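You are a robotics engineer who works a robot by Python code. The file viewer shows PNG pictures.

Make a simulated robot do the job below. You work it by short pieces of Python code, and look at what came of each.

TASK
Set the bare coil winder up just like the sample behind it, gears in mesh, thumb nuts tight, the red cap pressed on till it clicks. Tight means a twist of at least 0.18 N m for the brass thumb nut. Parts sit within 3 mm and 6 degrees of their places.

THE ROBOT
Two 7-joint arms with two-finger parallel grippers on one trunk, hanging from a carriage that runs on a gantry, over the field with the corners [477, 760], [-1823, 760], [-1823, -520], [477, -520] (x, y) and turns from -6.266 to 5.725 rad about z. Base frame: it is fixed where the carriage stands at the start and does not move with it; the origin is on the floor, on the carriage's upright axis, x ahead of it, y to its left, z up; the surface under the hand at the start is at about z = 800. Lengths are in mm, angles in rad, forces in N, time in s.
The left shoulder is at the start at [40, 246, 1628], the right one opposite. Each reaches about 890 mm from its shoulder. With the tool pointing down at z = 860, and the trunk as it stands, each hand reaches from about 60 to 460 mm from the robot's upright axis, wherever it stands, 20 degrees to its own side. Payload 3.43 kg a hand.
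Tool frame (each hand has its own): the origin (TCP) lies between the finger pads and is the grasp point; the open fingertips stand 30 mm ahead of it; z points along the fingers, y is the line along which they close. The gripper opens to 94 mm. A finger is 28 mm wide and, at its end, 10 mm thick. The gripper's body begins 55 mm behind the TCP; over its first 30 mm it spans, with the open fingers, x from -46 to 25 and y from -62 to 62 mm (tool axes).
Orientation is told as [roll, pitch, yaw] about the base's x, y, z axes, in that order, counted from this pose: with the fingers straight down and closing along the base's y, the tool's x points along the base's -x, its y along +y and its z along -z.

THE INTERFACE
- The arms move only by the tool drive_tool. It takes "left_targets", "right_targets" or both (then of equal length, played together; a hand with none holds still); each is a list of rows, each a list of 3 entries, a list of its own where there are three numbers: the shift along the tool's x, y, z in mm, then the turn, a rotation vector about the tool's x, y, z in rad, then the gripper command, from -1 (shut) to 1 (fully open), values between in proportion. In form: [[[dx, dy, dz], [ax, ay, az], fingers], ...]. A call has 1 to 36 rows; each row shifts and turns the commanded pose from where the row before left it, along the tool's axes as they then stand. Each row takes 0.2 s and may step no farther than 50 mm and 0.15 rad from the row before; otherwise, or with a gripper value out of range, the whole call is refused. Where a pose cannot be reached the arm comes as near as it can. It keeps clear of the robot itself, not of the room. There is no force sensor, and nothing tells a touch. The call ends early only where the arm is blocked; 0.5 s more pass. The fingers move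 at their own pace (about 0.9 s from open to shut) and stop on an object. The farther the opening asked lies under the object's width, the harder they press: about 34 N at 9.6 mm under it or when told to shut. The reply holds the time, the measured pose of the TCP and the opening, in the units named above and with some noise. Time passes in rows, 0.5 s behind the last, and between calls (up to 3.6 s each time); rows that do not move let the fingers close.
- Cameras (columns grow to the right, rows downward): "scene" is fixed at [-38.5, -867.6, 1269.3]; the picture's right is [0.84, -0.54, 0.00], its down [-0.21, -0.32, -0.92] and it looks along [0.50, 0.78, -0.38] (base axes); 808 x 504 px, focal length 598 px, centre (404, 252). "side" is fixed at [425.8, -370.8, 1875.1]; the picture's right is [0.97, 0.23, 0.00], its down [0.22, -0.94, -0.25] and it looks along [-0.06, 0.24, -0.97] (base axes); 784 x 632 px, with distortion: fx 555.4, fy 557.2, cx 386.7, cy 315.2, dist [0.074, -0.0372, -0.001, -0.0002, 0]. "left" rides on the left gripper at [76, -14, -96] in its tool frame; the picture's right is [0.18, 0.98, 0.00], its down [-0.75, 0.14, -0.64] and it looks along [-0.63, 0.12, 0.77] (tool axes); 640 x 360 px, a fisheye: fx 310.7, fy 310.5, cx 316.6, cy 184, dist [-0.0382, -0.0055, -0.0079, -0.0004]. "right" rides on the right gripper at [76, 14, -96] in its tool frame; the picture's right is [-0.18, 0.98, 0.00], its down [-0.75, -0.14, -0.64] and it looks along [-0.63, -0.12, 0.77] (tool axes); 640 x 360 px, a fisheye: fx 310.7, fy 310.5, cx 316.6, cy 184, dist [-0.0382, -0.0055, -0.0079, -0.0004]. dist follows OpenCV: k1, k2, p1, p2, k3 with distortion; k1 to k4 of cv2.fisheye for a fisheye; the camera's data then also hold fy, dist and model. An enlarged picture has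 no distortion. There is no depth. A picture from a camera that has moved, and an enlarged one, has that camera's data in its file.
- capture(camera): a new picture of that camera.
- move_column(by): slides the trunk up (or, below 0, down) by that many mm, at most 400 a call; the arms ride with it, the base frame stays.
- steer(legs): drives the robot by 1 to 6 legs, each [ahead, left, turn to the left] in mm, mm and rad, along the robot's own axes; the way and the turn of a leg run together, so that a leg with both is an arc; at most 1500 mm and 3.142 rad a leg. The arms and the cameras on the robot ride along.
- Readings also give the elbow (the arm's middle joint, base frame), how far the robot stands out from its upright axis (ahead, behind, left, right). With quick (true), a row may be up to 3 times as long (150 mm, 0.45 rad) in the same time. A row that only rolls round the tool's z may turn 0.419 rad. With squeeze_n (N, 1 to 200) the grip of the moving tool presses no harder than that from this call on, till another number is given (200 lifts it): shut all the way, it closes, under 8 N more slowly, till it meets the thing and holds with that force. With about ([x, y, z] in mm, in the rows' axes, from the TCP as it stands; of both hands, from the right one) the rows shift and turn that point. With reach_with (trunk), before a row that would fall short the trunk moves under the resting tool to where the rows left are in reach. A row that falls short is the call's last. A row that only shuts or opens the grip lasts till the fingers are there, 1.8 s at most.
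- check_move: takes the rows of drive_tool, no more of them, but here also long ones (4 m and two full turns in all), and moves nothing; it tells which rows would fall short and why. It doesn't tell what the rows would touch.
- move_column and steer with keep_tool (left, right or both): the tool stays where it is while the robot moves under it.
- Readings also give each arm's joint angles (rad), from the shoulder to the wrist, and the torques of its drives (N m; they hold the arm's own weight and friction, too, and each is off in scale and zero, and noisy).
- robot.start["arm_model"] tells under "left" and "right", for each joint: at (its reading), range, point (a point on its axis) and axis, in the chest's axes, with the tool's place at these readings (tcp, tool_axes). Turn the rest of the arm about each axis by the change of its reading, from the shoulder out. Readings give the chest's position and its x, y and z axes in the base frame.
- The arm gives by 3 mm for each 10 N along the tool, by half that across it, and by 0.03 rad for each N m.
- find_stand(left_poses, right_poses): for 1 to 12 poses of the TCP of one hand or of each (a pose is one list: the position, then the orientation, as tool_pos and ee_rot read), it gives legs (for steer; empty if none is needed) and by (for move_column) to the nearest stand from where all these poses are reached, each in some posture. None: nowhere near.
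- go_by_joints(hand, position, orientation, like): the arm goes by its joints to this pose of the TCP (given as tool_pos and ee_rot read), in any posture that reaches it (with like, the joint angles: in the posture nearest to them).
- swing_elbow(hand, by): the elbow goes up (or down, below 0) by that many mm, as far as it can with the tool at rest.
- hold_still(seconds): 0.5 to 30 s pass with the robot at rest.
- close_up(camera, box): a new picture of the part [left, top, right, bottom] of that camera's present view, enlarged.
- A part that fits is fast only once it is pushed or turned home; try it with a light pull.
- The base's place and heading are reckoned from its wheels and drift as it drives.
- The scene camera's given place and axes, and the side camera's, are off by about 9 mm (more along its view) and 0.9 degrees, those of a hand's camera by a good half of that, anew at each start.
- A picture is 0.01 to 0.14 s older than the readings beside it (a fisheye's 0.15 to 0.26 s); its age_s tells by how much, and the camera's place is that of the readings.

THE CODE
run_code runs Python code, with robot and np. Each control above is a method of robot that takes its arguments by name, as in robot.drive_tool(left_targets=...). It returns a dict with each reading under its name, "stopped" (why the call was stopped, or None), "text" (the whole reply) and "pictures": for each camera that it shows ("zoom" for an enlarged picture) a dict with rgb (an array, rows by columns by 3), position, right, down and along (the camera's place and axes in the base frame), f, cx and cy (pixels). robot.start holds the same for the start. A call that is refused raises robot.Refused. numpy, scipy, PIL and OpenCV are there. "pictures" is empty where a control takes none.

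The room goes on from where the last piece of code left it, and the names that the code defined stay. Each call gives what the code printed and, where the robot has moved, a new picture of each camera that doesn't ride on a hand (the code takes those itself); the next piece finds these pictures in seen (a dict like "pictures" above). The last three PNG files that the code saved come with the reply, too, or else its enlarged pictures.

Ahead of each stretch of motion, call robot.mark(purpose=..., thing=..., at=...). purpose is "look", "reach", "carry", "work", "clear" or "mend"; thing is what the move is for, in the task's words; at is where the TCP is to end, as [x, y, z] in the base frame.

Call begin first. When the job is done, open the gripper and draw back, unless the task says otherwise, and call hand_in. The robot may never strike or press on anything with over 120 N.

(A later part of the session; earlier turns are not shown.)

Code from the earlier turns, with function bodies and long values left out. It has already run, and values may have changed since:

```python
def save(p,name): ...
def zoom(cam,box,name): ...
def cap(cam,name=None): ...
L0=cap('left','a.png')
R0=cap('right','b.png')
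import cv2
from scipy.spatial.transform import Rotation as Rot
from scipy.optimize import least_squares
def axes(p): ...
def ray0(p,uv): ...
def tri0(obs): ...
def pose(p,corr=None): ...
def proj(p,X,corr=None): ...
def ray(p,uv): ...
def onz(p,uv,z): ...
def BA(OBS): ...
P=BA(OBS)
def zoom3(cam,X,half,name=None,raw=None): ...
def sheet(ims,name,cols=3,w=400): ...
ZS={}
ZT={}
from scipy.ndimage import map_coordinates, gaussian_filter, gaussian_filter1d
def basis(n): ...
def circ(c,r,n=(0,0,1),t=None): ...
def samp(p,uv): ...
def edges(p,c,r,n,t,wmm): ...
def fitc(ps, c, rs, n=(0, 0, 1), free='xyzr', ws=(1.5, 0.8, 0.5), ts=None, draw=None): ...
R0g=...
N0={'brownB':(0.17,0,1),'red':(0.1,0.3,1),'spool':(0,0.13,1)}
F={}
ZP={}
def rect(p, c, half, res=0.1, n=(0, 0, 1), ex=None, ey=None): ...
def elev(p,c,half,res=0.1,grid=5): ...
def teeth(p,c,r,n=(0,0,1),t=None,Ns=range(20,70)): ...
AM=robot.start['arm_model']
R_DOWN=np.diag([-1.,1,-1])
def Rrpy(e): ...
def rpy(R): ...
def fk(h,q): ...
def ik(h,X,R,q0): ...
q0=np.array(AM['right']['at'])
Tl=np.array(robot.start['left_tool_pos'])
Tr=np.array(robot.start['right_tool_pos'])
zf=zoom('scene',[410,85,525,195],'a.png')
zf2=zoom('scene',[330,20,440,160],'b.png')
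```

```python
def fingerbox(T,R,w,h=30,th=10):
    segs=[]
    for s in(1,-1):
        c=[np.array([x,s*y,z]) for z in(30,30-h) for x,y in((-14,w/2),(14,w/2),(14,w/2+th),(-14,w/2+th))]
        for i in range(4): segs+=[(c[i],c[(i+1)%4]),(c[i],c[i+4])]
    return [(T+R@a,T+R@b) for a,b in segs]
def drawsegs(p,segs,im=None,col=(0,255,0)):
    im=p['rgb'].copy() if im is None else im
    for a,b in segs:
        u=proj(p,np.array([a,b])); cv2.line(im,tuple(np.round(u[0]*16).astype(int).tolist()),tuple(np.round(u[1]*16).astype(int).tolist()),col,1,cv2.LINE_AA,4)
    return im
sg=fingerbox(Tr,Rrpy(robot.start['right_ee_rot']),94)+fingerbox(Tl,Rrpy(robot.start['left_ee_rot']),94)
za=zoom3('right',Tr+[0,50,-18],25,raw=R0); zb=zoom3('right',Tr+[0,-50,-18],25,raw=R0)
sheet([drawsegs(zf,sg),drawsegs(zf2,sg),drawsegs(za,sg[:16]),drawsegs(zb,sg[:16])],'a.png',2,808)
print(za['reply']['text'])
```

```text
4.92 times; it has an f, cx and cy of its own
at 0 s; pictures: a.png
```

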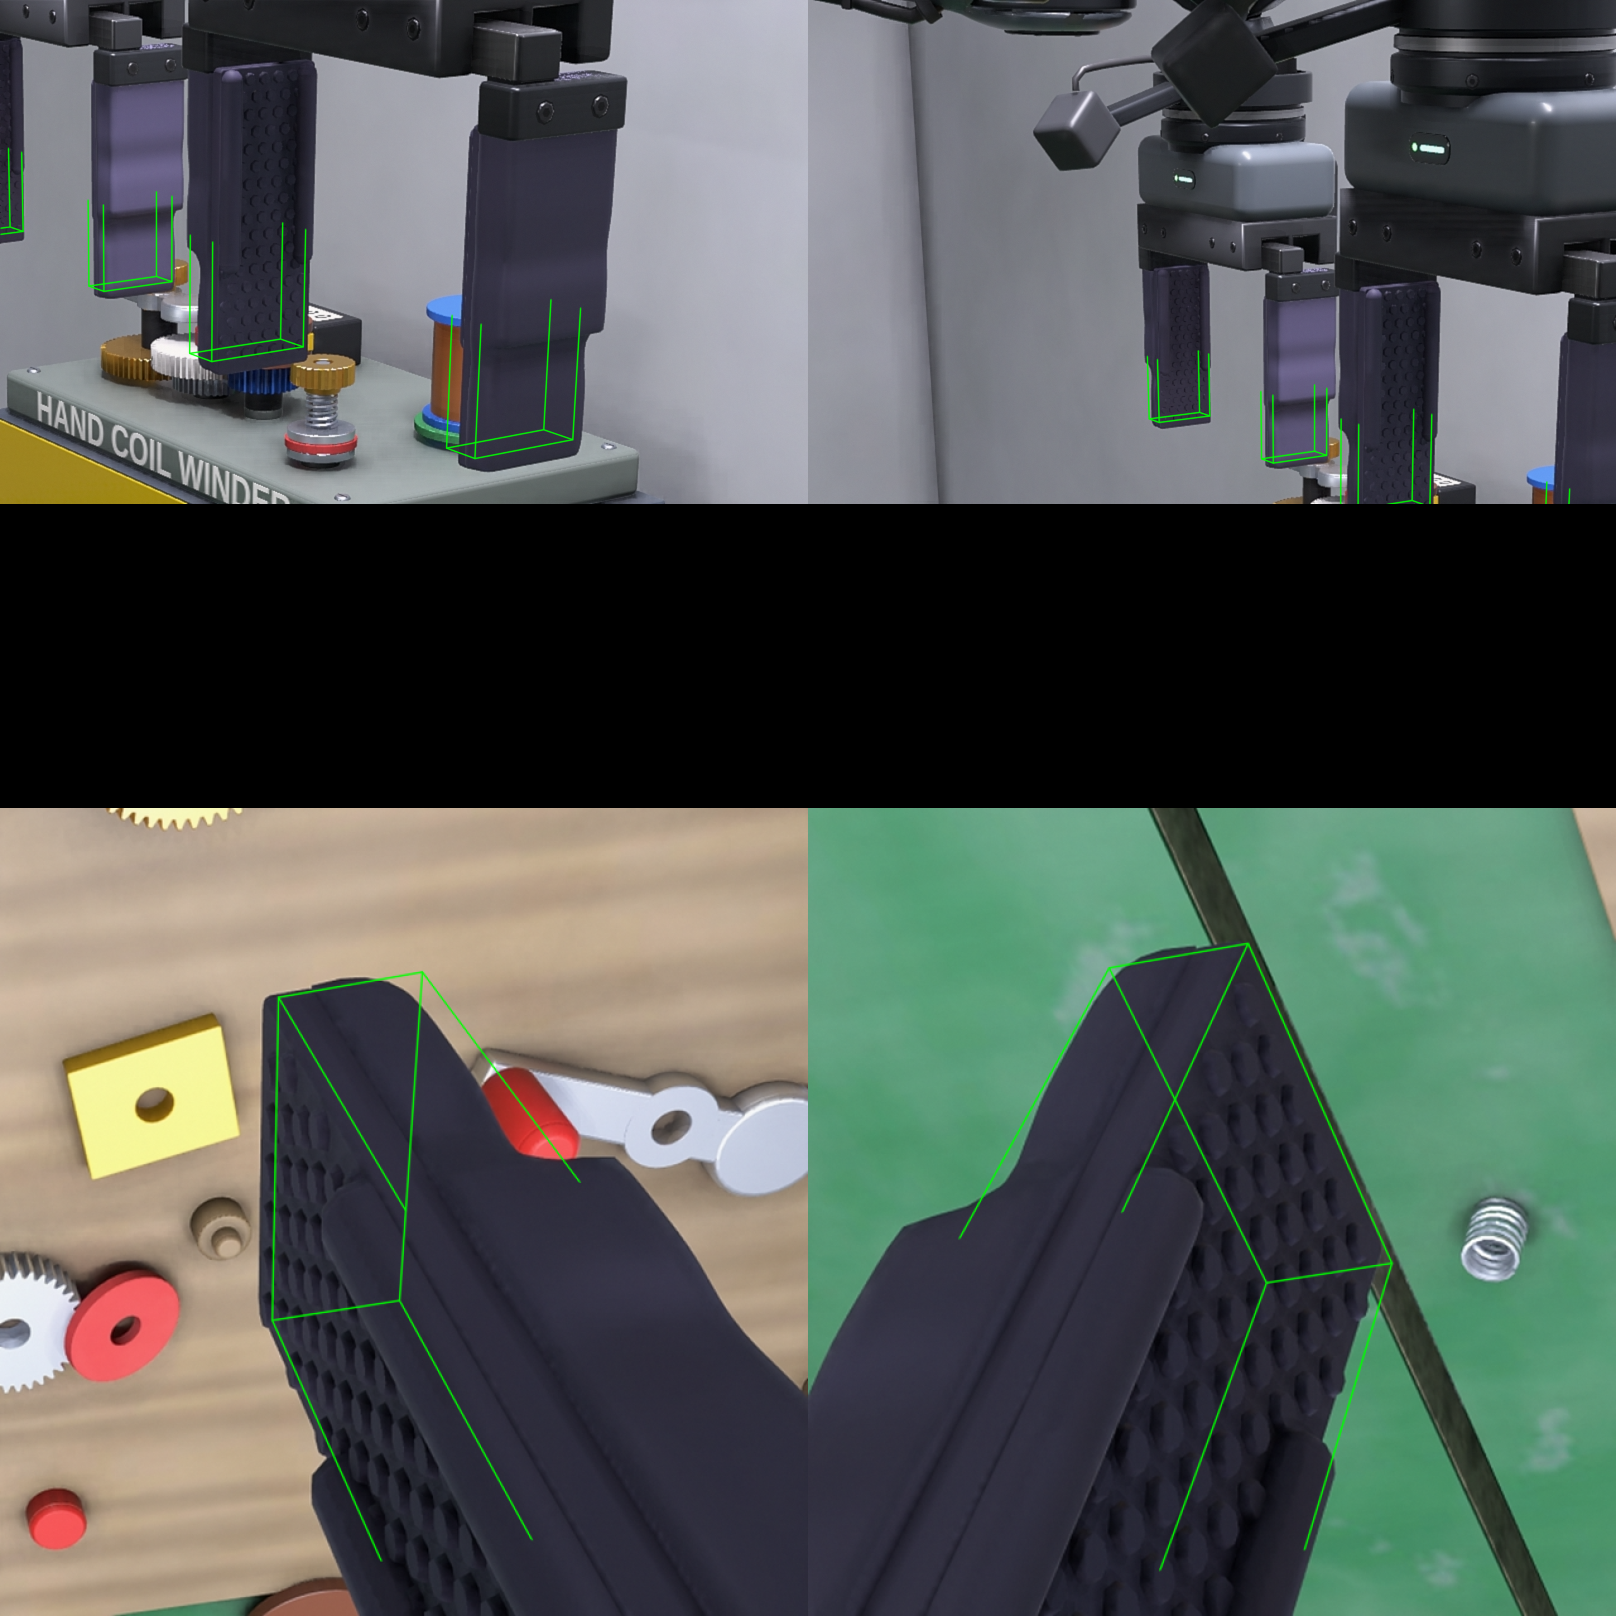

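```python
from scipy.spatial.transform import Slerp
ST=dict(robot.start); LOG=[]
def upd(r):
    for k,v in r.items():
        if k not in('pictures',): ST[k]=v
    LOG.append({k:v for k,v in r.items() if k!='pictures'})
    if r.get('stopped'): print('STOPPED:',r['stopped'])
    return r
def cur(h='right'): return np.array(ST[h+'_tool_pos'],float),Rrpy(ST[h+'_ee_rot'])
def gv(w): return float(np.clip(2*w/94-1,-1,1))
GR={'left':1.0,'right':1.0}
def polyline(pts,blend):
    pts=[np.array(p,float) for p in pts]; out=[pts[0]]
    for i in range(1,len(pts)-1):
        a,b,c=pts[i-1],pts[i],pts[i+1]; la,lc=np.linalg.norm(b-a),np.linalg.norm(c-b)
        ba=min(blend,la*(1 if i==1 else .5)*.95); bc=min(blend,lc*(1 if i==len(pts)-2 else .5)*.95)
        if np.ndim(blend): pass
        p0=b+(a-b)/la*ba; p2=b+(c-b)/lc*bc
        out+=[(1-t)**2*p0+2*t*(1-t)*b+t*t*p2 for t in np.linspace(0,1,25)]
    out.append(pts[-1]); out=np.array(out); s=np.r_[0,np.cumsum(np.linalg.norm(np.diff(out,axis=0),axis=1))]
    return out,s
def plan(h,wps,R1=None,g=None,blend=40,vmax=42,wmax=0.14,rot=(0,1),gspan=(0,1),nmin=2,start=None):
    X0,R0_=start if start is not None else cur(h); R1=R0_ if R1 is None else R1; g0=GR[h]; g=g0 if g is None else g
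    pts,s=polyline([X0]+list(wps),blend); Lp=max(s[-1],1e-9); rv=Rot.from_matrix(R0_.T@R1).as_rotvec()
    for n in range(nmin,80):
        ramp=min(4,n/2); v=np.minimum(1,np.minimum(np.arange(n)+.7,n-np.arange(n)-.5)/ramp); u=np.cumsum(v)/v.sum()
        X=np.array([np.interp(u*Lp,s,pts[:,k]) for k in range(3)]).T if Lp>1e-6 else np.tile(X0,(n,1))
        a=np.clip((u-rot[0])/(rot[1]-rot[0]),0,1)
        if (np.diff(np.r_[0,u])*Lp).max()<=vmax and np.diff(np.r_[0,a]).max()*np.linalg.norm(rv)<=wmax: break
    b=np.clip((u-gspan[0])/(gspan[1]-gspan[0]),0,1)
    return [(X[i],R0_@Rot.from_rotvec(rv*a[i]).as_matrix(),g0+(g-g0)*b[i]) for i in range(n)]
def torows(h,poses,start=None):
    X,R=start if start is not None else cur(h); rows=[]
    for x,r,g in poses:
        rows.append([(R.T@(x-X)).tolist(),Rot.from_matrix(R.T@r).as_rotvec().tolist(),float(np.clip(g,-1,1))]); X,R=x,r
    return rows
def show(h='right'):
    print(h,ST[h+'_tool_pos'],ST[h+'_ee_rot'],'w',ST[h+'_grip_width'],'q',ST[h+'_joint angles'],'tau',ST[h+'_joint torques'],'chest',ST['chest position'],'t',ST['time_s'])
def run(h,poses,quiet=False,**kw):
    rows=torows(h,poses)
    for i in range(0,len(rows),36):
        r=upd(robot.drive_tool(**{h+'_targets':rows[i:i+36]},**kw))
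        if r.get('stopped'): break
    GR[h]=float(poses[-1][2])
    if not quiet: show(h); print('  err',cur(h)[0]-poses[-1][0],np.round(Rot.from_matrix(cur(h)[1]@poses[-1][1].T).as_rotvec(),4).tolist(),'rows',len(rows))
    return r
def chk(h,poses):
    r=robot.check_move(**{h+'_targets':torows(h,poses)[:36]}); print(len(poses),'rows:',r['text']); return r
shift=np.array([130,70,-200.])
park=np.array([350,470,1000.])
ps=plan('left',[park-shift],Rrpy([0,0,-0.5]))
chk('left',ps)
q,e=ik('left',park-shift-[0,0,1628.5],Rrpy([0,0,-0.5]),np.array(AM['left']['at'])); print(q,e,fk('left',q)[2][3]+[0,0,1628.5]+shift)
def vcam(h,T,R):
    b=L0 if h=='left' else R0; T0=np.array(robot.start[h+'_tool_pos']); Rr=Rrpy(robot.start[h+'_ee_rot'])
    M=R@Rr.T; p={k:v for k,v in b.items() if k not in('rgb','sm')}
    p['position']=T+M@(b['position']-T0)
    for k in('right','down','along'): p[k]=M@b[k]
    return p
for yaw in(0,-.3,-.5,-1.):
    v=vcam('left',park,Rrpy([0,0,yaw])); print(yaw,[proj(v,P[n]).round().tolist() for n in('p1','p2','p3','p4','p5','S_n3')])
```

```text
16 rows: every row is in reach
[-0.29 -0.34  0.73  2.32 -0.14 -1.88 -1.17] 0.002628387678053095 [  97.58  223.42 1109.32]
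0 [[85.0, 98.0], [70.0, 87.0], [35.0, 99.0], [10.0, 79.0], [9.0, 144.0], [69.0, 311.0]]
-0.3 [[111.0, 153.0], [95.0, 146.0], [63.0, 165.0], [33.0, 152.0], [50.0, 211.0], [142.0, 352.0]]
-0.5 [[135.0, 183.0], [120.0, 179.0], [92.0, 202.0], [60.0, 194.0], [86.0, 247.0], [194.0, 370.0]]
-1.0 [[214.0, 236.0], [202.0, 237.0], [184.0, 266.0], [154.0, 270.0], [195.0, 307.0], [330.0, 386.0]]
at 0 s; pictures: scene, side
```

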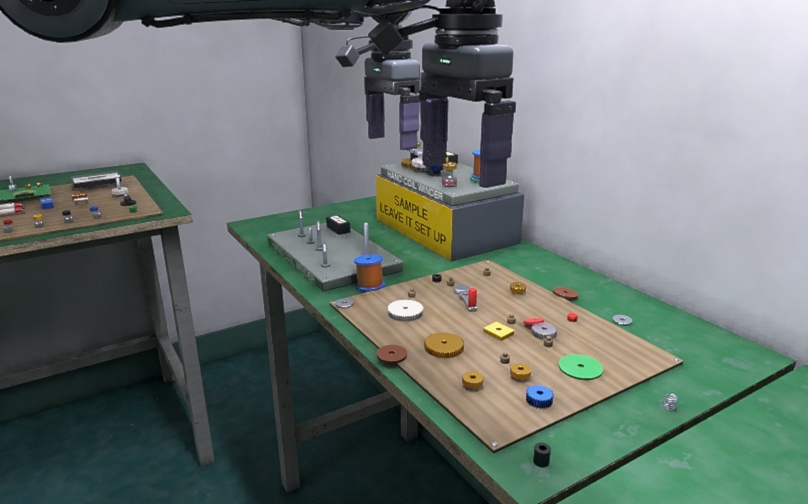

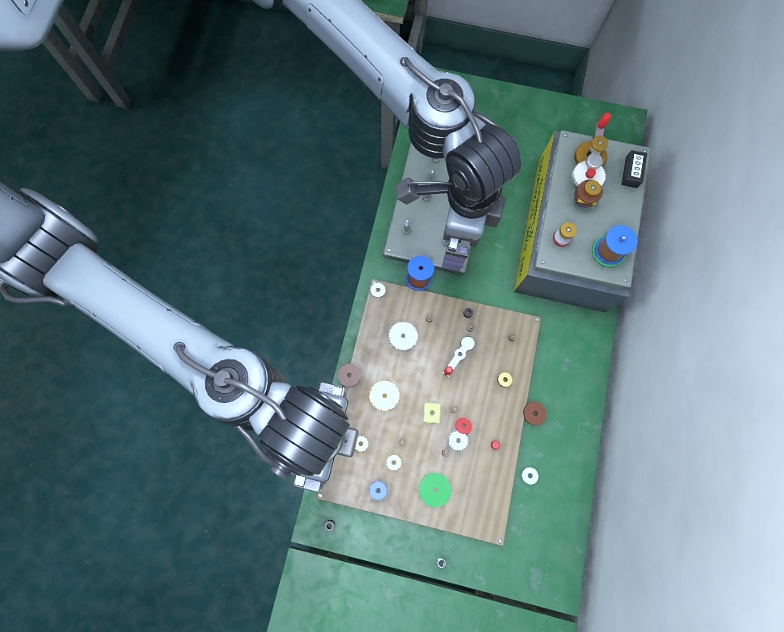

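```python
park=np.array([360,470,1000.])
robot.mark(purpose='clear',thing='left hand out of the way of the coil winder',at=(park-shift).tolist())
ps=plan('left',[park-shift],Rrpy([0,0,0]))
r=run('left',ps); show('right')
print(r['text'])
```

```text
left [229.4, 400.0, 1201.4] [0.0, -0.001, 0.0] w 93.9 q [0.81, 1.581, -1.485, 2.283, -1.019, -0.415, 2.154] tau [4.38, 6.36, 4.49, 4.0, -0.03, 0.0, -0.17] chest [-0.1, 0.2, 1628.2] t 6.1
  err [-0.6  0.   1.4] [0.0, -0.001, 0.0] rows 16
right [345.8, -356.3, 1127.8] [-0.002, 0.0, 0.0] w 94.1 q [-0.183, -0.077, 0.356, 1.934, -0.042, -1.735, -0.323] tau [5.2, 2.52, -0.9, 9.52, -0.11, 0.07, -0.03] chest [-0.1, 0.2, 1628.2] t 6.1
time_s: 6.1
left_tool_pos: [229.4, 400.0, 1201.4]
left_ee_rot: [0.0, -0.001, 0.0]
left_grip_width: 93.9
left_joint angles: [0.81, 1.581, -1.485, 2.283, -1.019, -0.415, 2.154]
left_joint torques: [4.38, 6.36, 4.49, 4.0, -0.03, 0.0, -0.17]
left_elbow: [62.2, 586.5, 1612.1]
right_tool_pos: [345.8, -356.3, 1127.8]
right_ee_rot: [-0.002, 0.0, 0.0]
right_grip_width: 94.1
right_joint angles: [-0.183, -0.077, 0.356, 1.934, -0.042, -1.735, -0.323]
right_joint torques: [5.2, 2.52, -0.9, 9.52, -0.11, 0.07, -0.03]
right_elbow: [5.2, -228.7, 1289.9]
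left joints allow a turn about the tool's z of: [5.061, -0.698]
trunk travel left (down, up): [-781.0, 0.0]
robot x, y, heading: [-3.0, 1.0, 0.0]
stands out: [394.0, 94.0, 656.0, 419.0]
chest position: [-0.1, 0.2, 1628.2]
chest axes: [[1.0, 0.0, -0.0001], [0.0, 1.0, 0.0], [0.0001, 0.0, 1.0]]
at 6 s; pictures: scene, side
```

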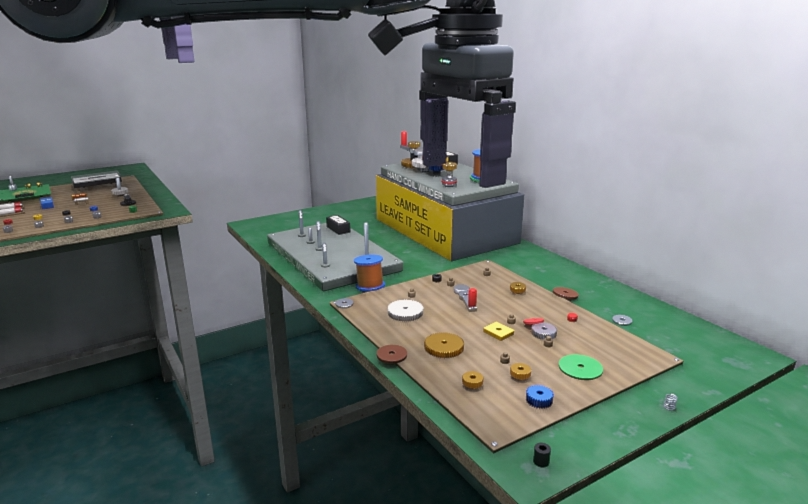

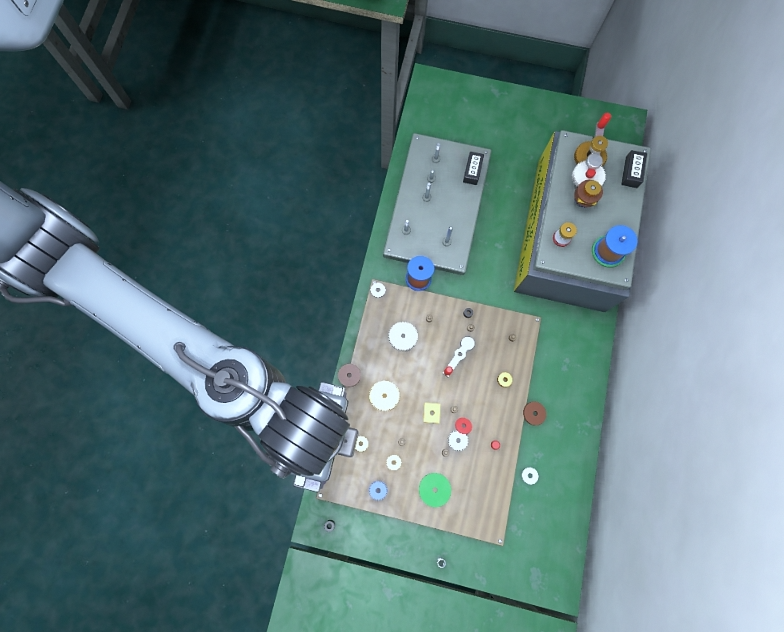

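```python
ZPT={n:zoom3('side',(P[n]+[P[n][0],P[n][1],816])/2,40) for n in('p1','p2','p3','p4','p5')}
WS={'W1':P['W1'],'W2':P['W2'],'W3':P['W3'],'W4':np.r_[P['W2'][0],P['W3'][1:]]}
for n in('B1','B2','B3','B4'): WS[n]=P[n] if n in P else np.r_[P['B4'][0],P['B1'][1:]]
ZWT={n:zoom3('side',x,30) for n,x in WS.items()}; ZWS={n:zoom3('scene',x,25) for n,x in WS.items()}
ZT['nutA2']=zoom3('side',P['nutA'],33)
sheet([ZPT[n]['rgb'] for n in ZPT],'a.png',3,520)
robot.mark(purpose='reach',thing='stand that reaches the loose parts and the coil winder',at=[476,-286,1128])
r=upd(robot.steer(legs=[[130,70,0]])); print(r['text'])
```

```text
time_s: 7.7
left_tool_pos: [359.7, 468.2, 1199.9]
left_ee_rot: [0.0, -0.001, 0.0]
left_grip_width: 93.9
left_joint angles: [0.81, 1.58, -1.485, 2.283, -1.021, -0.415, 2.155]
left_joint torques: [4.4, 6.39, 4.7, 3.99, -0.03, 0.03, -0.11]
left_elbow: [189.2, 652.8, 1610.2]
right_tool_pos: [474.6, -287.4, 1128.5]
right_ee_rot: [-0.002, 0.0, 0.0]
right_grip_width: 94.1
right_joint angles: [-0.185, -0.077, 0.354, 1.934, -0.042, -1.737, -0.323]
right_joint torques: [5.97, 1.73, -0.78, 9.48, -0.12, 0.06, -0.06]
right_elbow: [134.4, -160.3, 1289.6]
trunk travel left (down, up): [-781.0, 0.0]
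robot x, y, heading: [129.9, 66.7, 0.001]
stands out: [395.0, 94.0, 656.0, 418.0]
chest position: [129.9, 69.2, 1628.5]
chest axes: [[1.0, 0.0, 0.0001], [0.0, 1.0, 0.0001], [-0.0001, -0.0001, 1.0]]
at 8 s; pictures: scene, side, a.png
```

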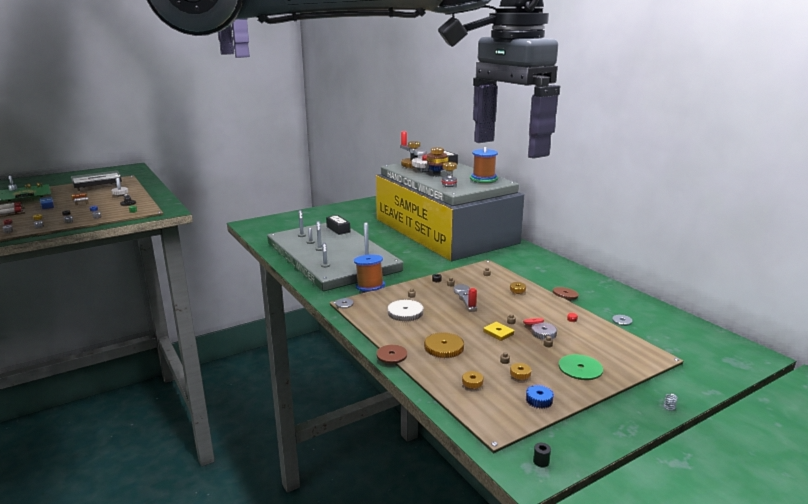

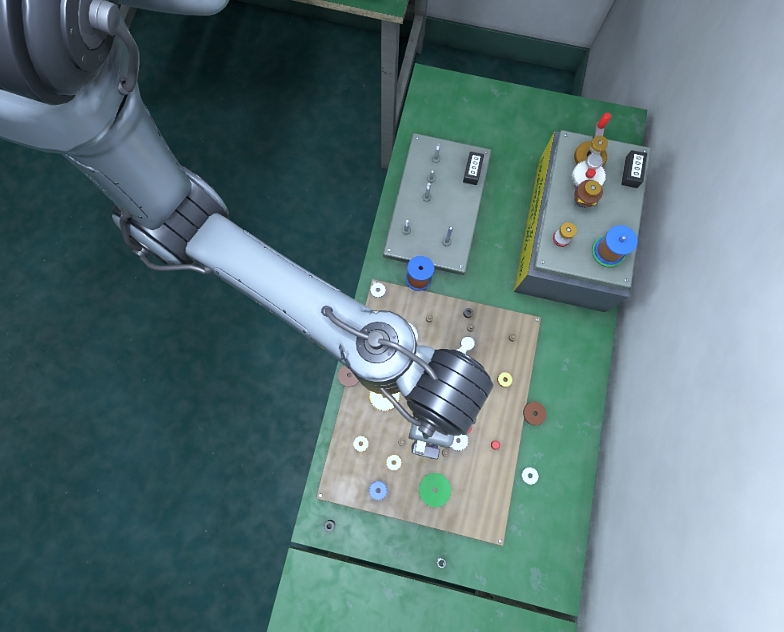

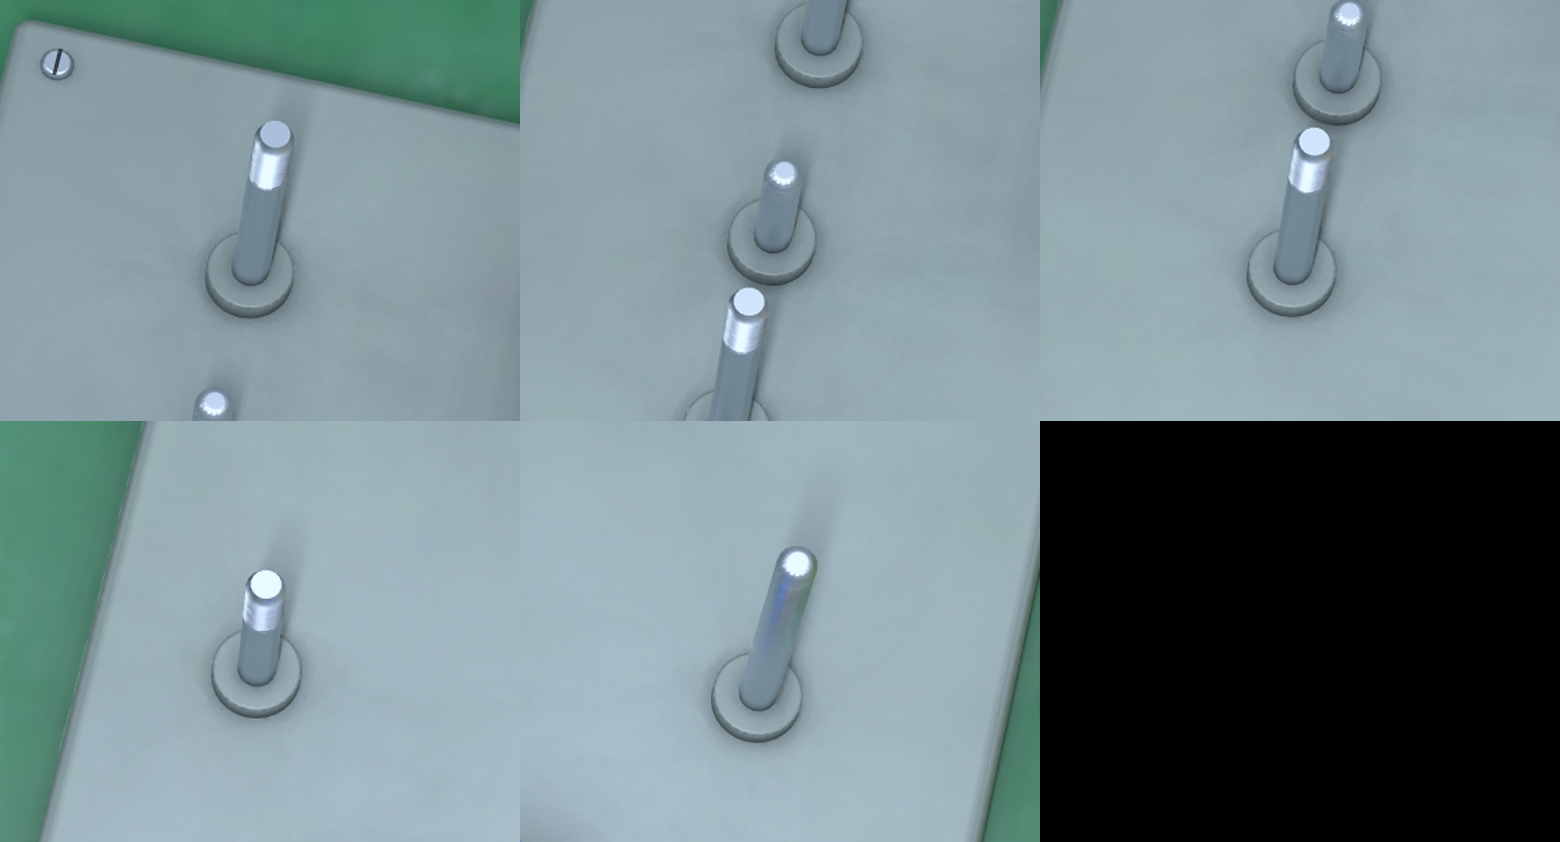

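```python
off=np.array([281.3,0.6,109.7])
SS=zoom3('scene',[677,205,965],50,'a.png')
SS1=zoom3('scene',[677,260,968],45); SS4=zoom3('scene',P['p4']*[1,1,0]+off+[0,0,842],35); SS5=zoom3('scene',P['p5']*[1,1,0]+off+[0,0,850],45)
SS3=zoom3('scene',P['p3']*[1,1,0]+off+[0,0,848],38)
sheet([elev(p,[P[n][0]+off[0],P[n][1]+off[1],850+off[2]],42,0.105) for p,n in((SS1,'p1'),(SS3,'p3'),(SS4,'p4'),(SS5,'p5'))],'b.png',2,800)
ST1=zoom3('side',[677,260,975],60); ST3=zoom3('side',[677,160,960],40)
sheet([rect(ST1,[677,260,968.5],50,.125),rect(ST3,[677,160.5,965.5],32,.08)],'c.png',2,800)
```

```text
at 8 s; pictures: a.png, b.png, c.png
```

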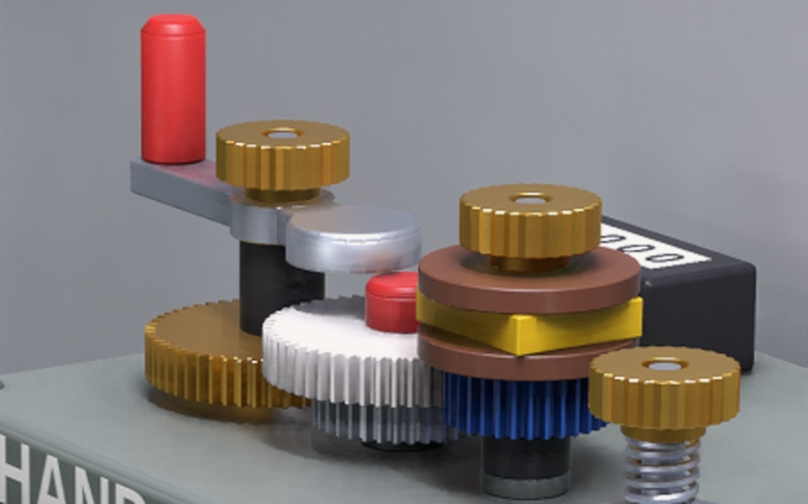

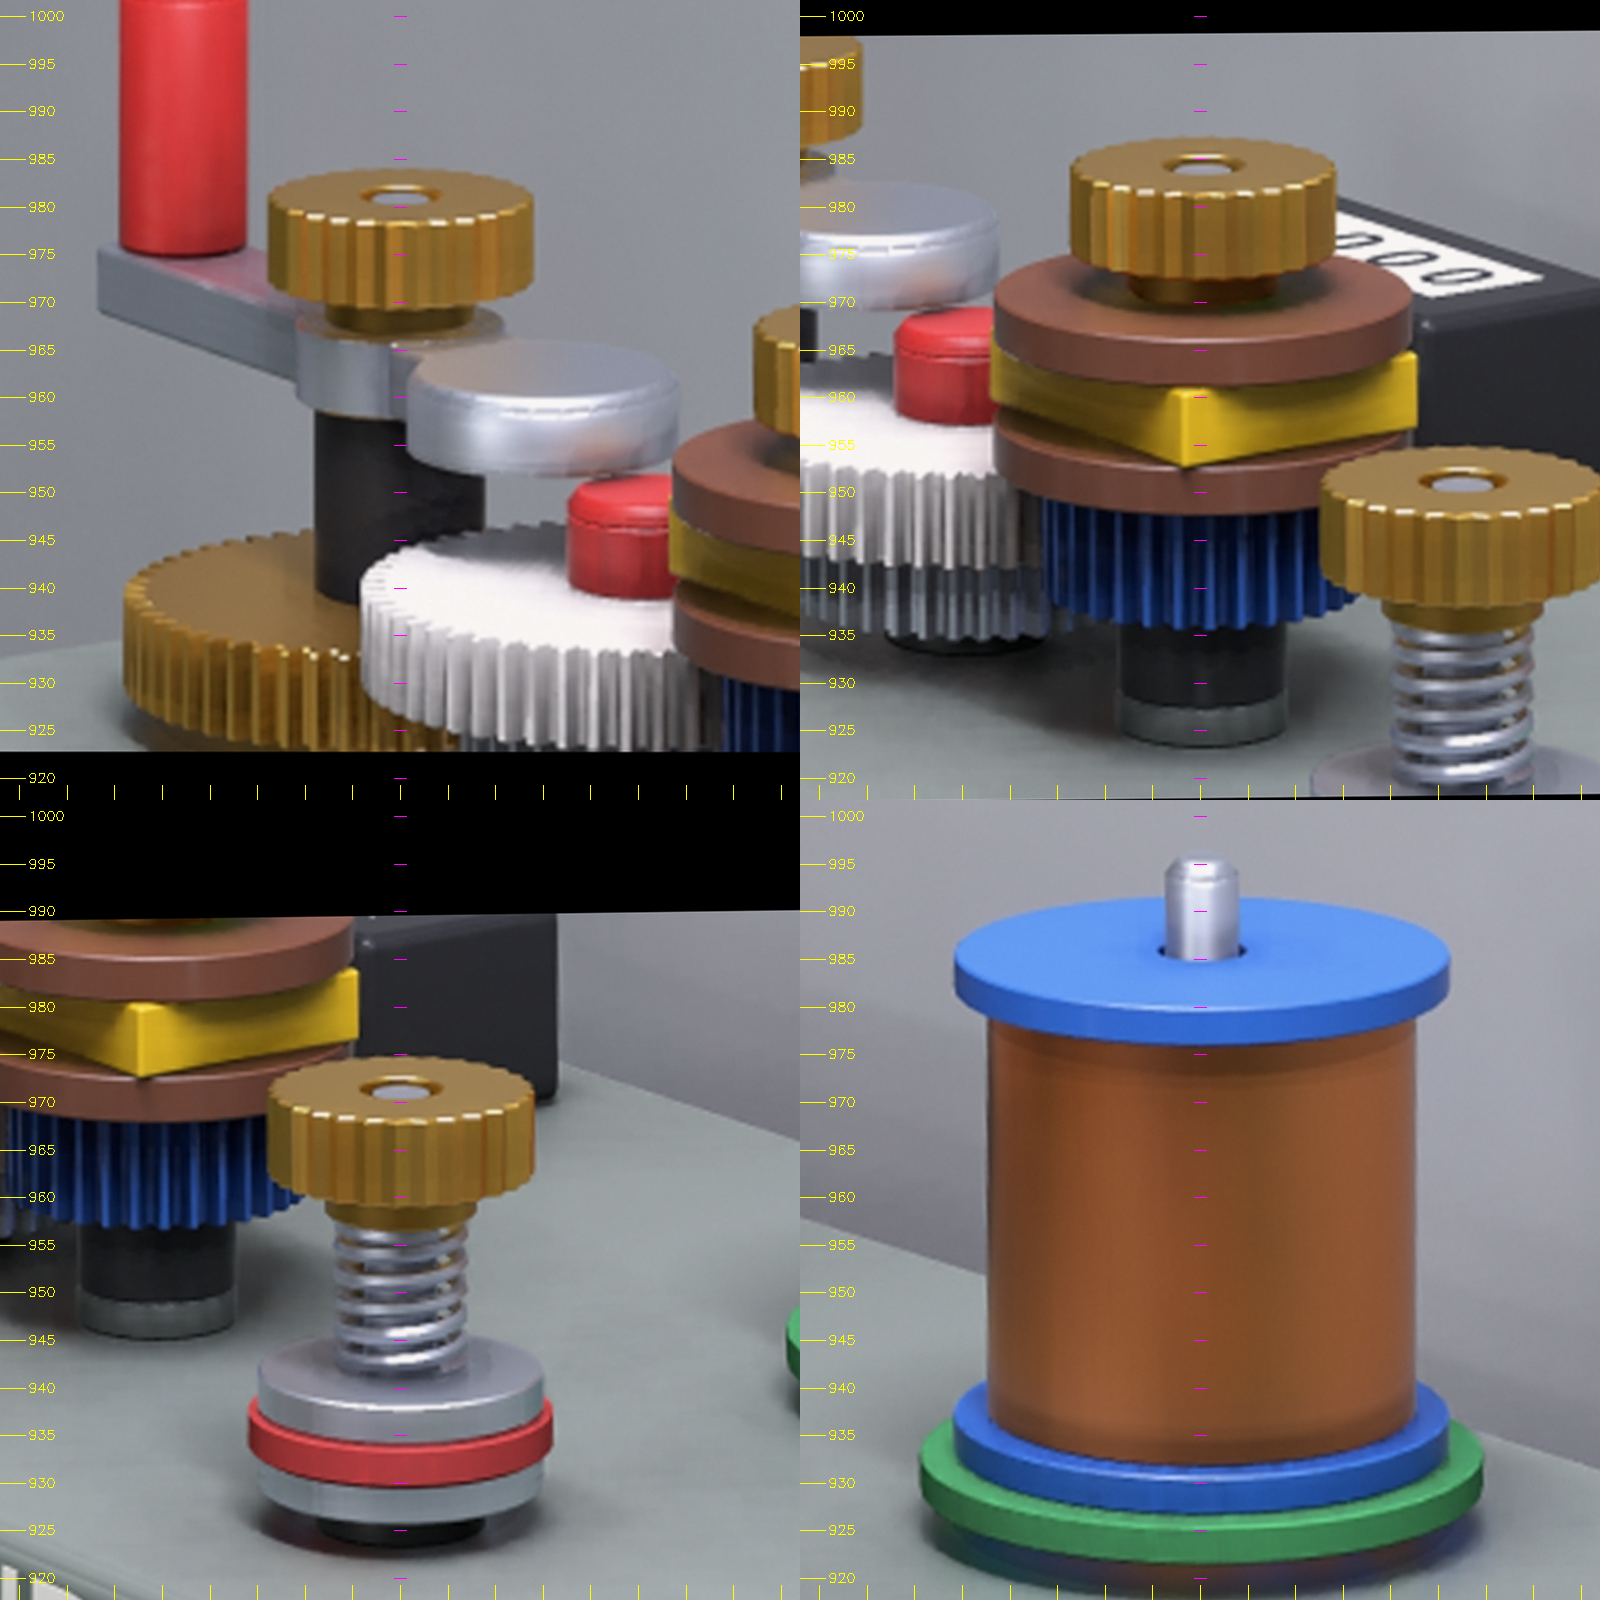

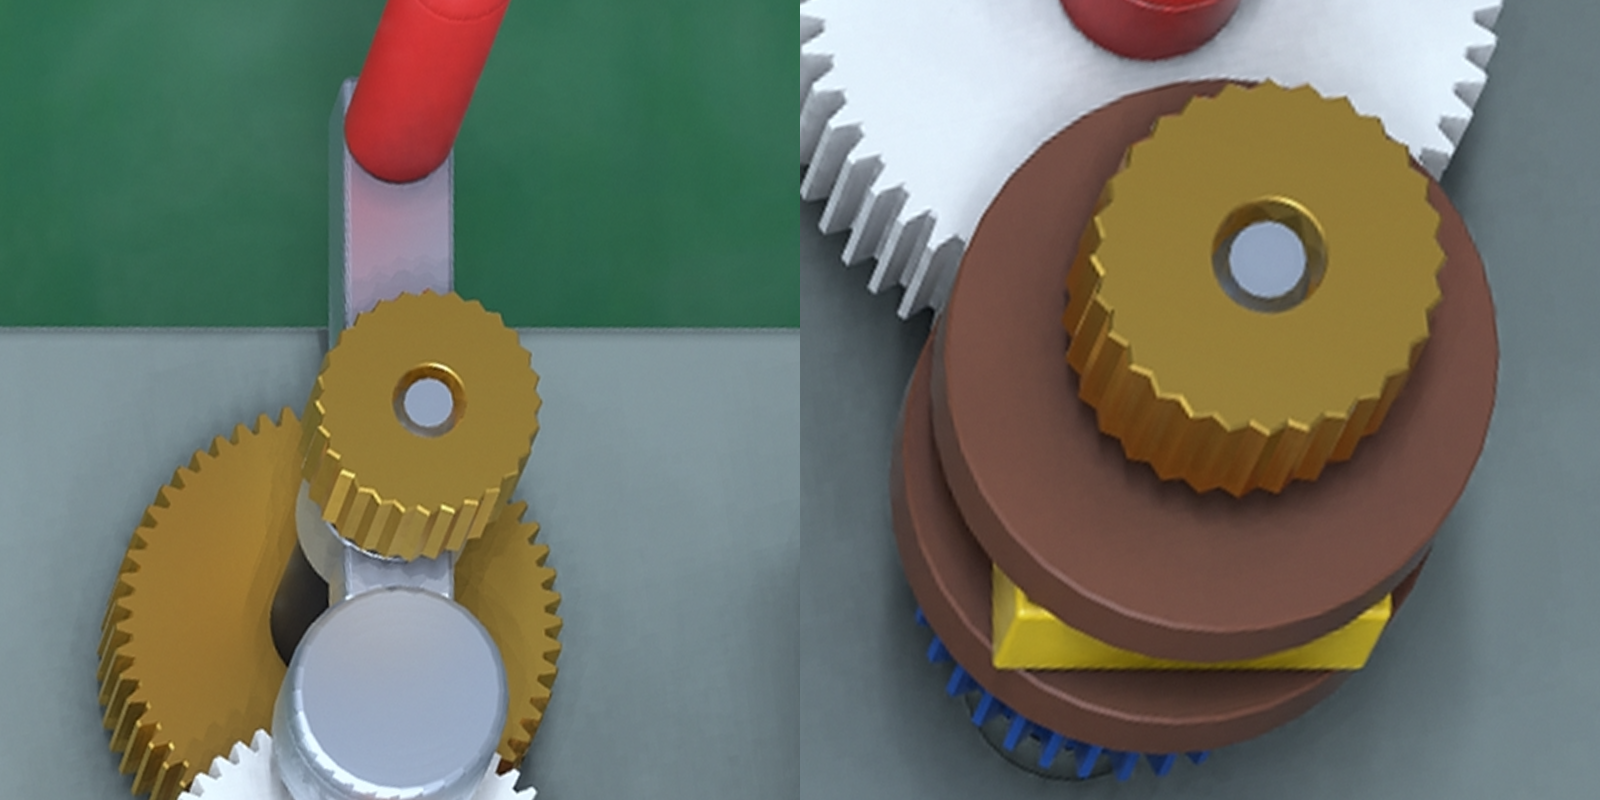

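```python
import time
T120=np.linspace(0,2*np.pi,120,endpoint=False)
def coarse(p,c,rs,n,smm):
    o,A=pose(p); dep=(np.array(c)-o)@A[:,2]; sc=p['f']/dep
    if 'gx' not in p:
        g=gaussian_filter(p['rgb'].astype(np.float32),(1.5,1.5,0)); p['gy'],p['gx']=np.gradient(g,axis=(0,1))
    t=T120[::2]; uv=np.vstack([proj(p,circ(c,r,n,t)) for r in rs]); tg=np.vstack([proj(p,circ(c,r,n,t+1e-3)) for r in rs])-uv
    nr=np.c_[tg[:,1],-tg[:,0]]; nr/=np.linalg.norm(nr,axis=1)[:,None]
    w=smm*sc; st=max(1,w/30); s=np.arange(-w,w+.1,st); D=np.stack(np.meshgrid(s,s),-1).reshape(-1,2)
    q=np.round(uv[None]+D[:,None]).astype(int); H,W=p['rgb'].shape[:2]; u=q[...,0].clip(0,W-1); v=q[...,1].clip(0,H-1)
    gn=np.linalg.norm(p['gx'][v,u]*nr[None,:,0,None]+p['gy'][v,u]*nr[None,:,1,None],axis=2)
    gt=np.linalg.norm(p['gx'][v,u]*nr[None,:,1,None]-p['gy'][v,u]*nr[None,:,0,None],axis=2)
    scv=np.sqrt(np.clip(gn-gt,0,30)).mean(1); d=D[scv.argmax()]
    o,dr=ray(p,proj(p,np.array(c,float))+d); nn=np.array(n,float); return o+dr*((np.array(c)-o)@nn)/(dr@nn)
def meas(p,c,rs,n=(0,0,1),smm=3,ws=(0.7,0.45)):
    c0=coarse(p,c,rs,n,smm) if smm else np.array(c,float)
    f=fitc([p],c0,rs,n,'xyr',ws=ws); f['uv']=proj(p,f['c']); o,A=pose(p); f['sc']=p['f']/((f['c']-o)@A[:,2])
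    f['ok']=f['med']<0.11 and f['N']>=80*len(rs) and np.all(np.abs(f['r']-rs)<0.03*np.array(rs)+0.25)
    return f
def slim(p): return {k:v for k,v in p.items() if k not in('rgb','sm','gx','gy','reply')}
# landmarks: name -> centre, radii, normal
LM={}
for n in F:
    rs={'brass':[4.62],'steel':[4.62],'white':[4.6],'blue':[4.62],'nutA':[4.58],'nutB':[4.58],'nutC':[4.58],'crank':[4.6]}.get(n,list(F[n]['r']))
    LM[n]=dict(c=F[n]['c'].copy(),r=rs,n=F[n]['n'])
for n,z in(('p1',871.4),('p2',846.4),('p3',874.3),('p4',860.4),('p5',886.1)):
    if n in('p1','p3','p4'): LM[n]=dict(c=np.r_[P[n][:2],z],r=[3.05],n=np.array([0,0,1.]))
for n,x in WS.items(): LM[n]=dict(c=np.array(x),r=[3.3],n=np.array([0,0,1.]))
MO=[]  # (landmark, slim picture, uv, px per mm, shot)
SHOTS={}
def addobs(n,p,shot=None,smm=3):
    l=LM[n]
    try: f=meas(p,l['c'],l['r'],l['n'],smm)
    except Exception as e: return None
    if f['ok']: MO.append((n,slim(p),f['uv'],f['sc'],shot))
    return f
for n in F:
    addobs(n,ZS[n],smm=0); addobs(n,ZT[n],smm=0)
ims=[]
for n in('p1','p3','p4'):
    for p in(ZP[n],ZPT[n]):
        f=addobs(n,p,smm=1.5); print(n,p['cam'],f['ok'],f['r'],round(f['med'],3),f['N'],f['c']-LM[n]['c'])
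for n in WS:
    f=addobs(n,ZWT[n],smm=2); print(n,f['ok'],f['r'],round(f['med'],3),f['N'],f['c']-LM[n]['c'])
def crop(f,half=9):
    im=f['ims'][0]; h=int(half*f['sc']); return cv2.getRectSubPix(im,(2*h,2*h),tuple(map(float,f['uv'])))
def shoot(cam,names,shot,smm=4,name=None):
    raw=cap(cam); raw['cam']=cam; SHOTS[shot]=dict(cam=cam,raw=raw,T=cur(cam),w=ST[cam+'_grip_width'],q=ST[cam+'_joint angles']); ims=[];good=[]
    for n in names:
        l=LM[n]; uv=proj(raw,l['c']); o,A=pose(raw)
        if (l['c']-o)@A[:,2]<=0 or not(45<uv[0]<595 and 10<uv[1]<240): continue
        z=zoom3(cam,l['c'],max(l['r'])+14,raw=raw); f=addobs(n,z,shot,smm)
        if f is not None and f['ok']:
            good.append(n); im=crop(f,max(l['r'])+5).copy(); im=cv2.resize(im,(200,200)); cv2.putText(im,n,(3,14),0,.5,(255,255,0),1); ims.append(im)
    if name and ims: sheet(ims,name,8,200)
    print(shot,good); return raw
raw=shoot('right',list(LM),'r1',name='a.png')
raw=shoot('left',['p1','p3','p4','W1','W2','W3','W4','spool','washA','spS'],'l1',name='b.png')
print(len(MO))
```

```text
p1 scene True [3.] 0.031 119 [0.1  0.03 0.  ]
p1 side True [2.96] 0.011 120 [0.25 0.93 0.  ]
p3 scene True [2.98] 0.026 119 [0.17 0.06 0.  ]
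p3 side True [2.97] 0.003 120 [0.14 0.32 0.  ]
p4 scene False [2.59] 0.08 120 [-1.74 -4.61 -0.  ]
p4 side True [2.98] 0.003 120 [-0.03  0.9   0.  ]
W1 True [3.36] 0.073 120 [ 0.14 -0.31  0.  ]
W2 True [3.12] 0.079 120 [-0.59 -0.43  0.  ]
W3 True [3.22] 0.076 120 [0.58 0.4  0.  ]
W4 False [2.85] 0.039 120 [-0.36  0.48  0.  ]
B1 False [2.72] 0.029 120 [ 0.17 -0.21 -0.  ]
B2 True [3.09] 0.062 120 [-0.33 -0.16 -0.  ]
B3 True [3.21] 0.098 120 [0.03 0.1  0.  ]
B4 True [3.34] 0.064 120 [-0.29 -0.24  0.  ]
r1 ['steel', 'blue', 'spS', 'crank', 'nutB', 'nutC', 'cap', 'brownB', 'yellow', 'washB', 'red', 'green', 'W2', 'B2', 'B4']
l1 ['p1', 'p3', 'p4', 'W1', 'W2', 'W4', 'spool', 'washA', 'spS']
73
at 8 s; pictures: a.png, b.png
```

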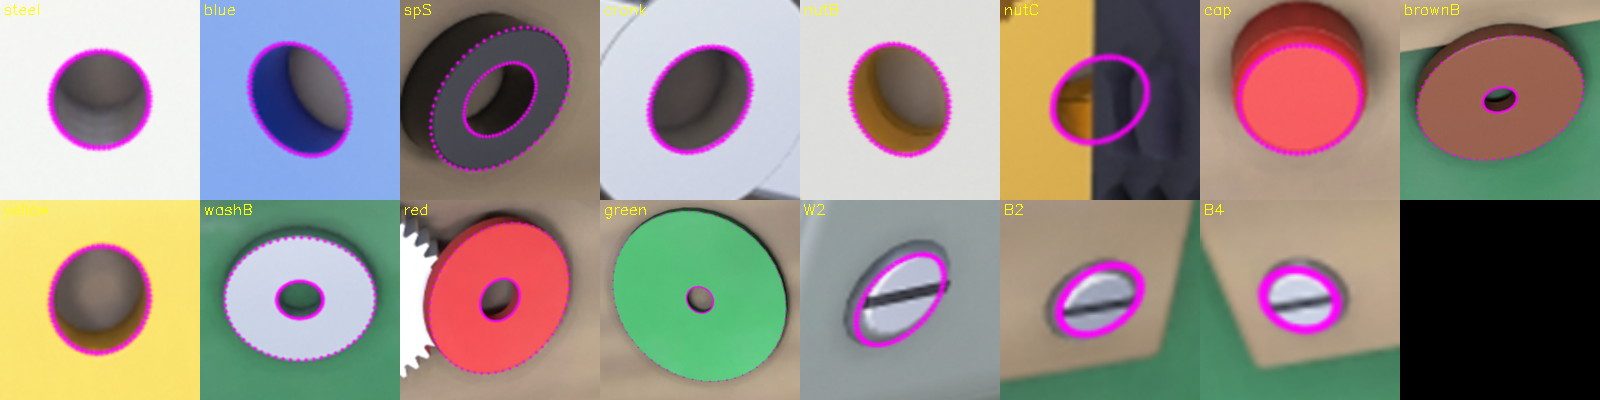

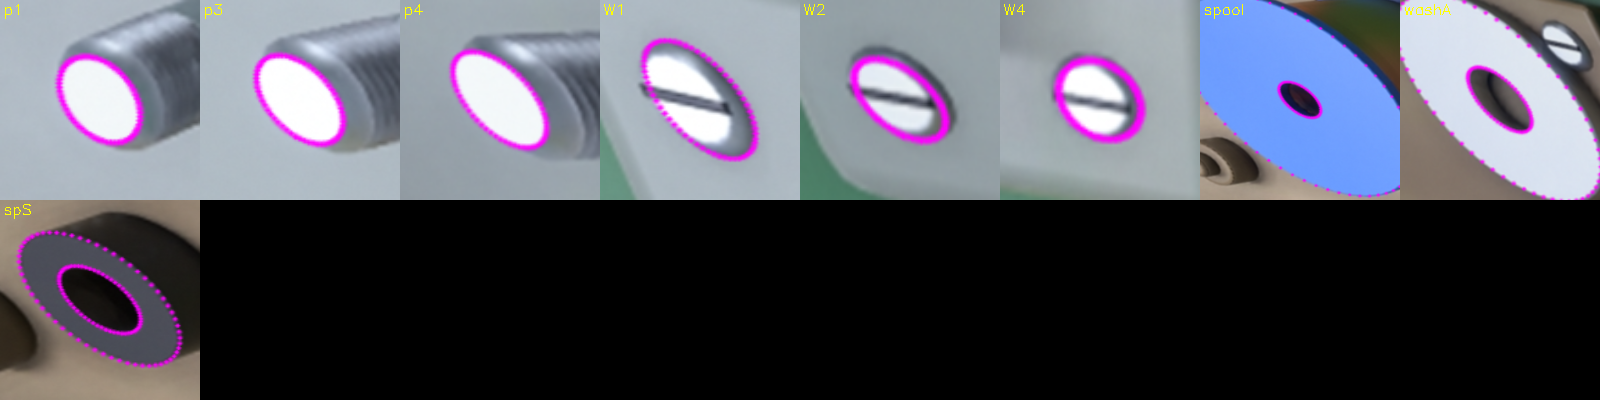

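```python
robot.mark(purpose='reach',thing='working height over the loose parts',at=[475,-287,938])
r=upd(robot.move_column(by=-190)); show('right'); show('left')
MO=[m for m in MO if m[0] not in WS and not(m[0]=='nutC' and m[4]=='r1')]
for n in WS: LM.pop(n)
raw=shoot('right',list(LM),'r2',name='a.png'); save(raw,'b.png')
raw=shoot('left',['p1','p3','p4','spool'],'l2'); save(raw,'c.png')
```

```text
right [475.9, -288.2, 938.6] [-0.002, 0.0, 0.0] w 94.1 q [-0.183, -0.077, 0.354, 1.934, -0.038, -1.735, -0.325] tau [5.55, 2.44, -0.69, 9.13, -0.09, 0.12, -0.04] chest [128.9, 68.1, 1438.1] t 10.6
left [358.9, 468.6, 1011.6] [0.0, -0.001, 0.0] w 93.9 q [0.86, 1.58, -1.534, 2.283, -1.023, -0.417, 2.155] tau [4.1, 5.52, 4.58, 3.58, -0.05, -0.09, -0.21] chest [128.9, 68.1, 1438.1] t 10.6
r2 ['steel', 'blue', 'spS', 'spL', 'crank', 'nutB', 'cap', 'yellow', 'red']
l2 ['p1']
at 11 s; pictures: scene, side, a.png, b.png, c.png
```

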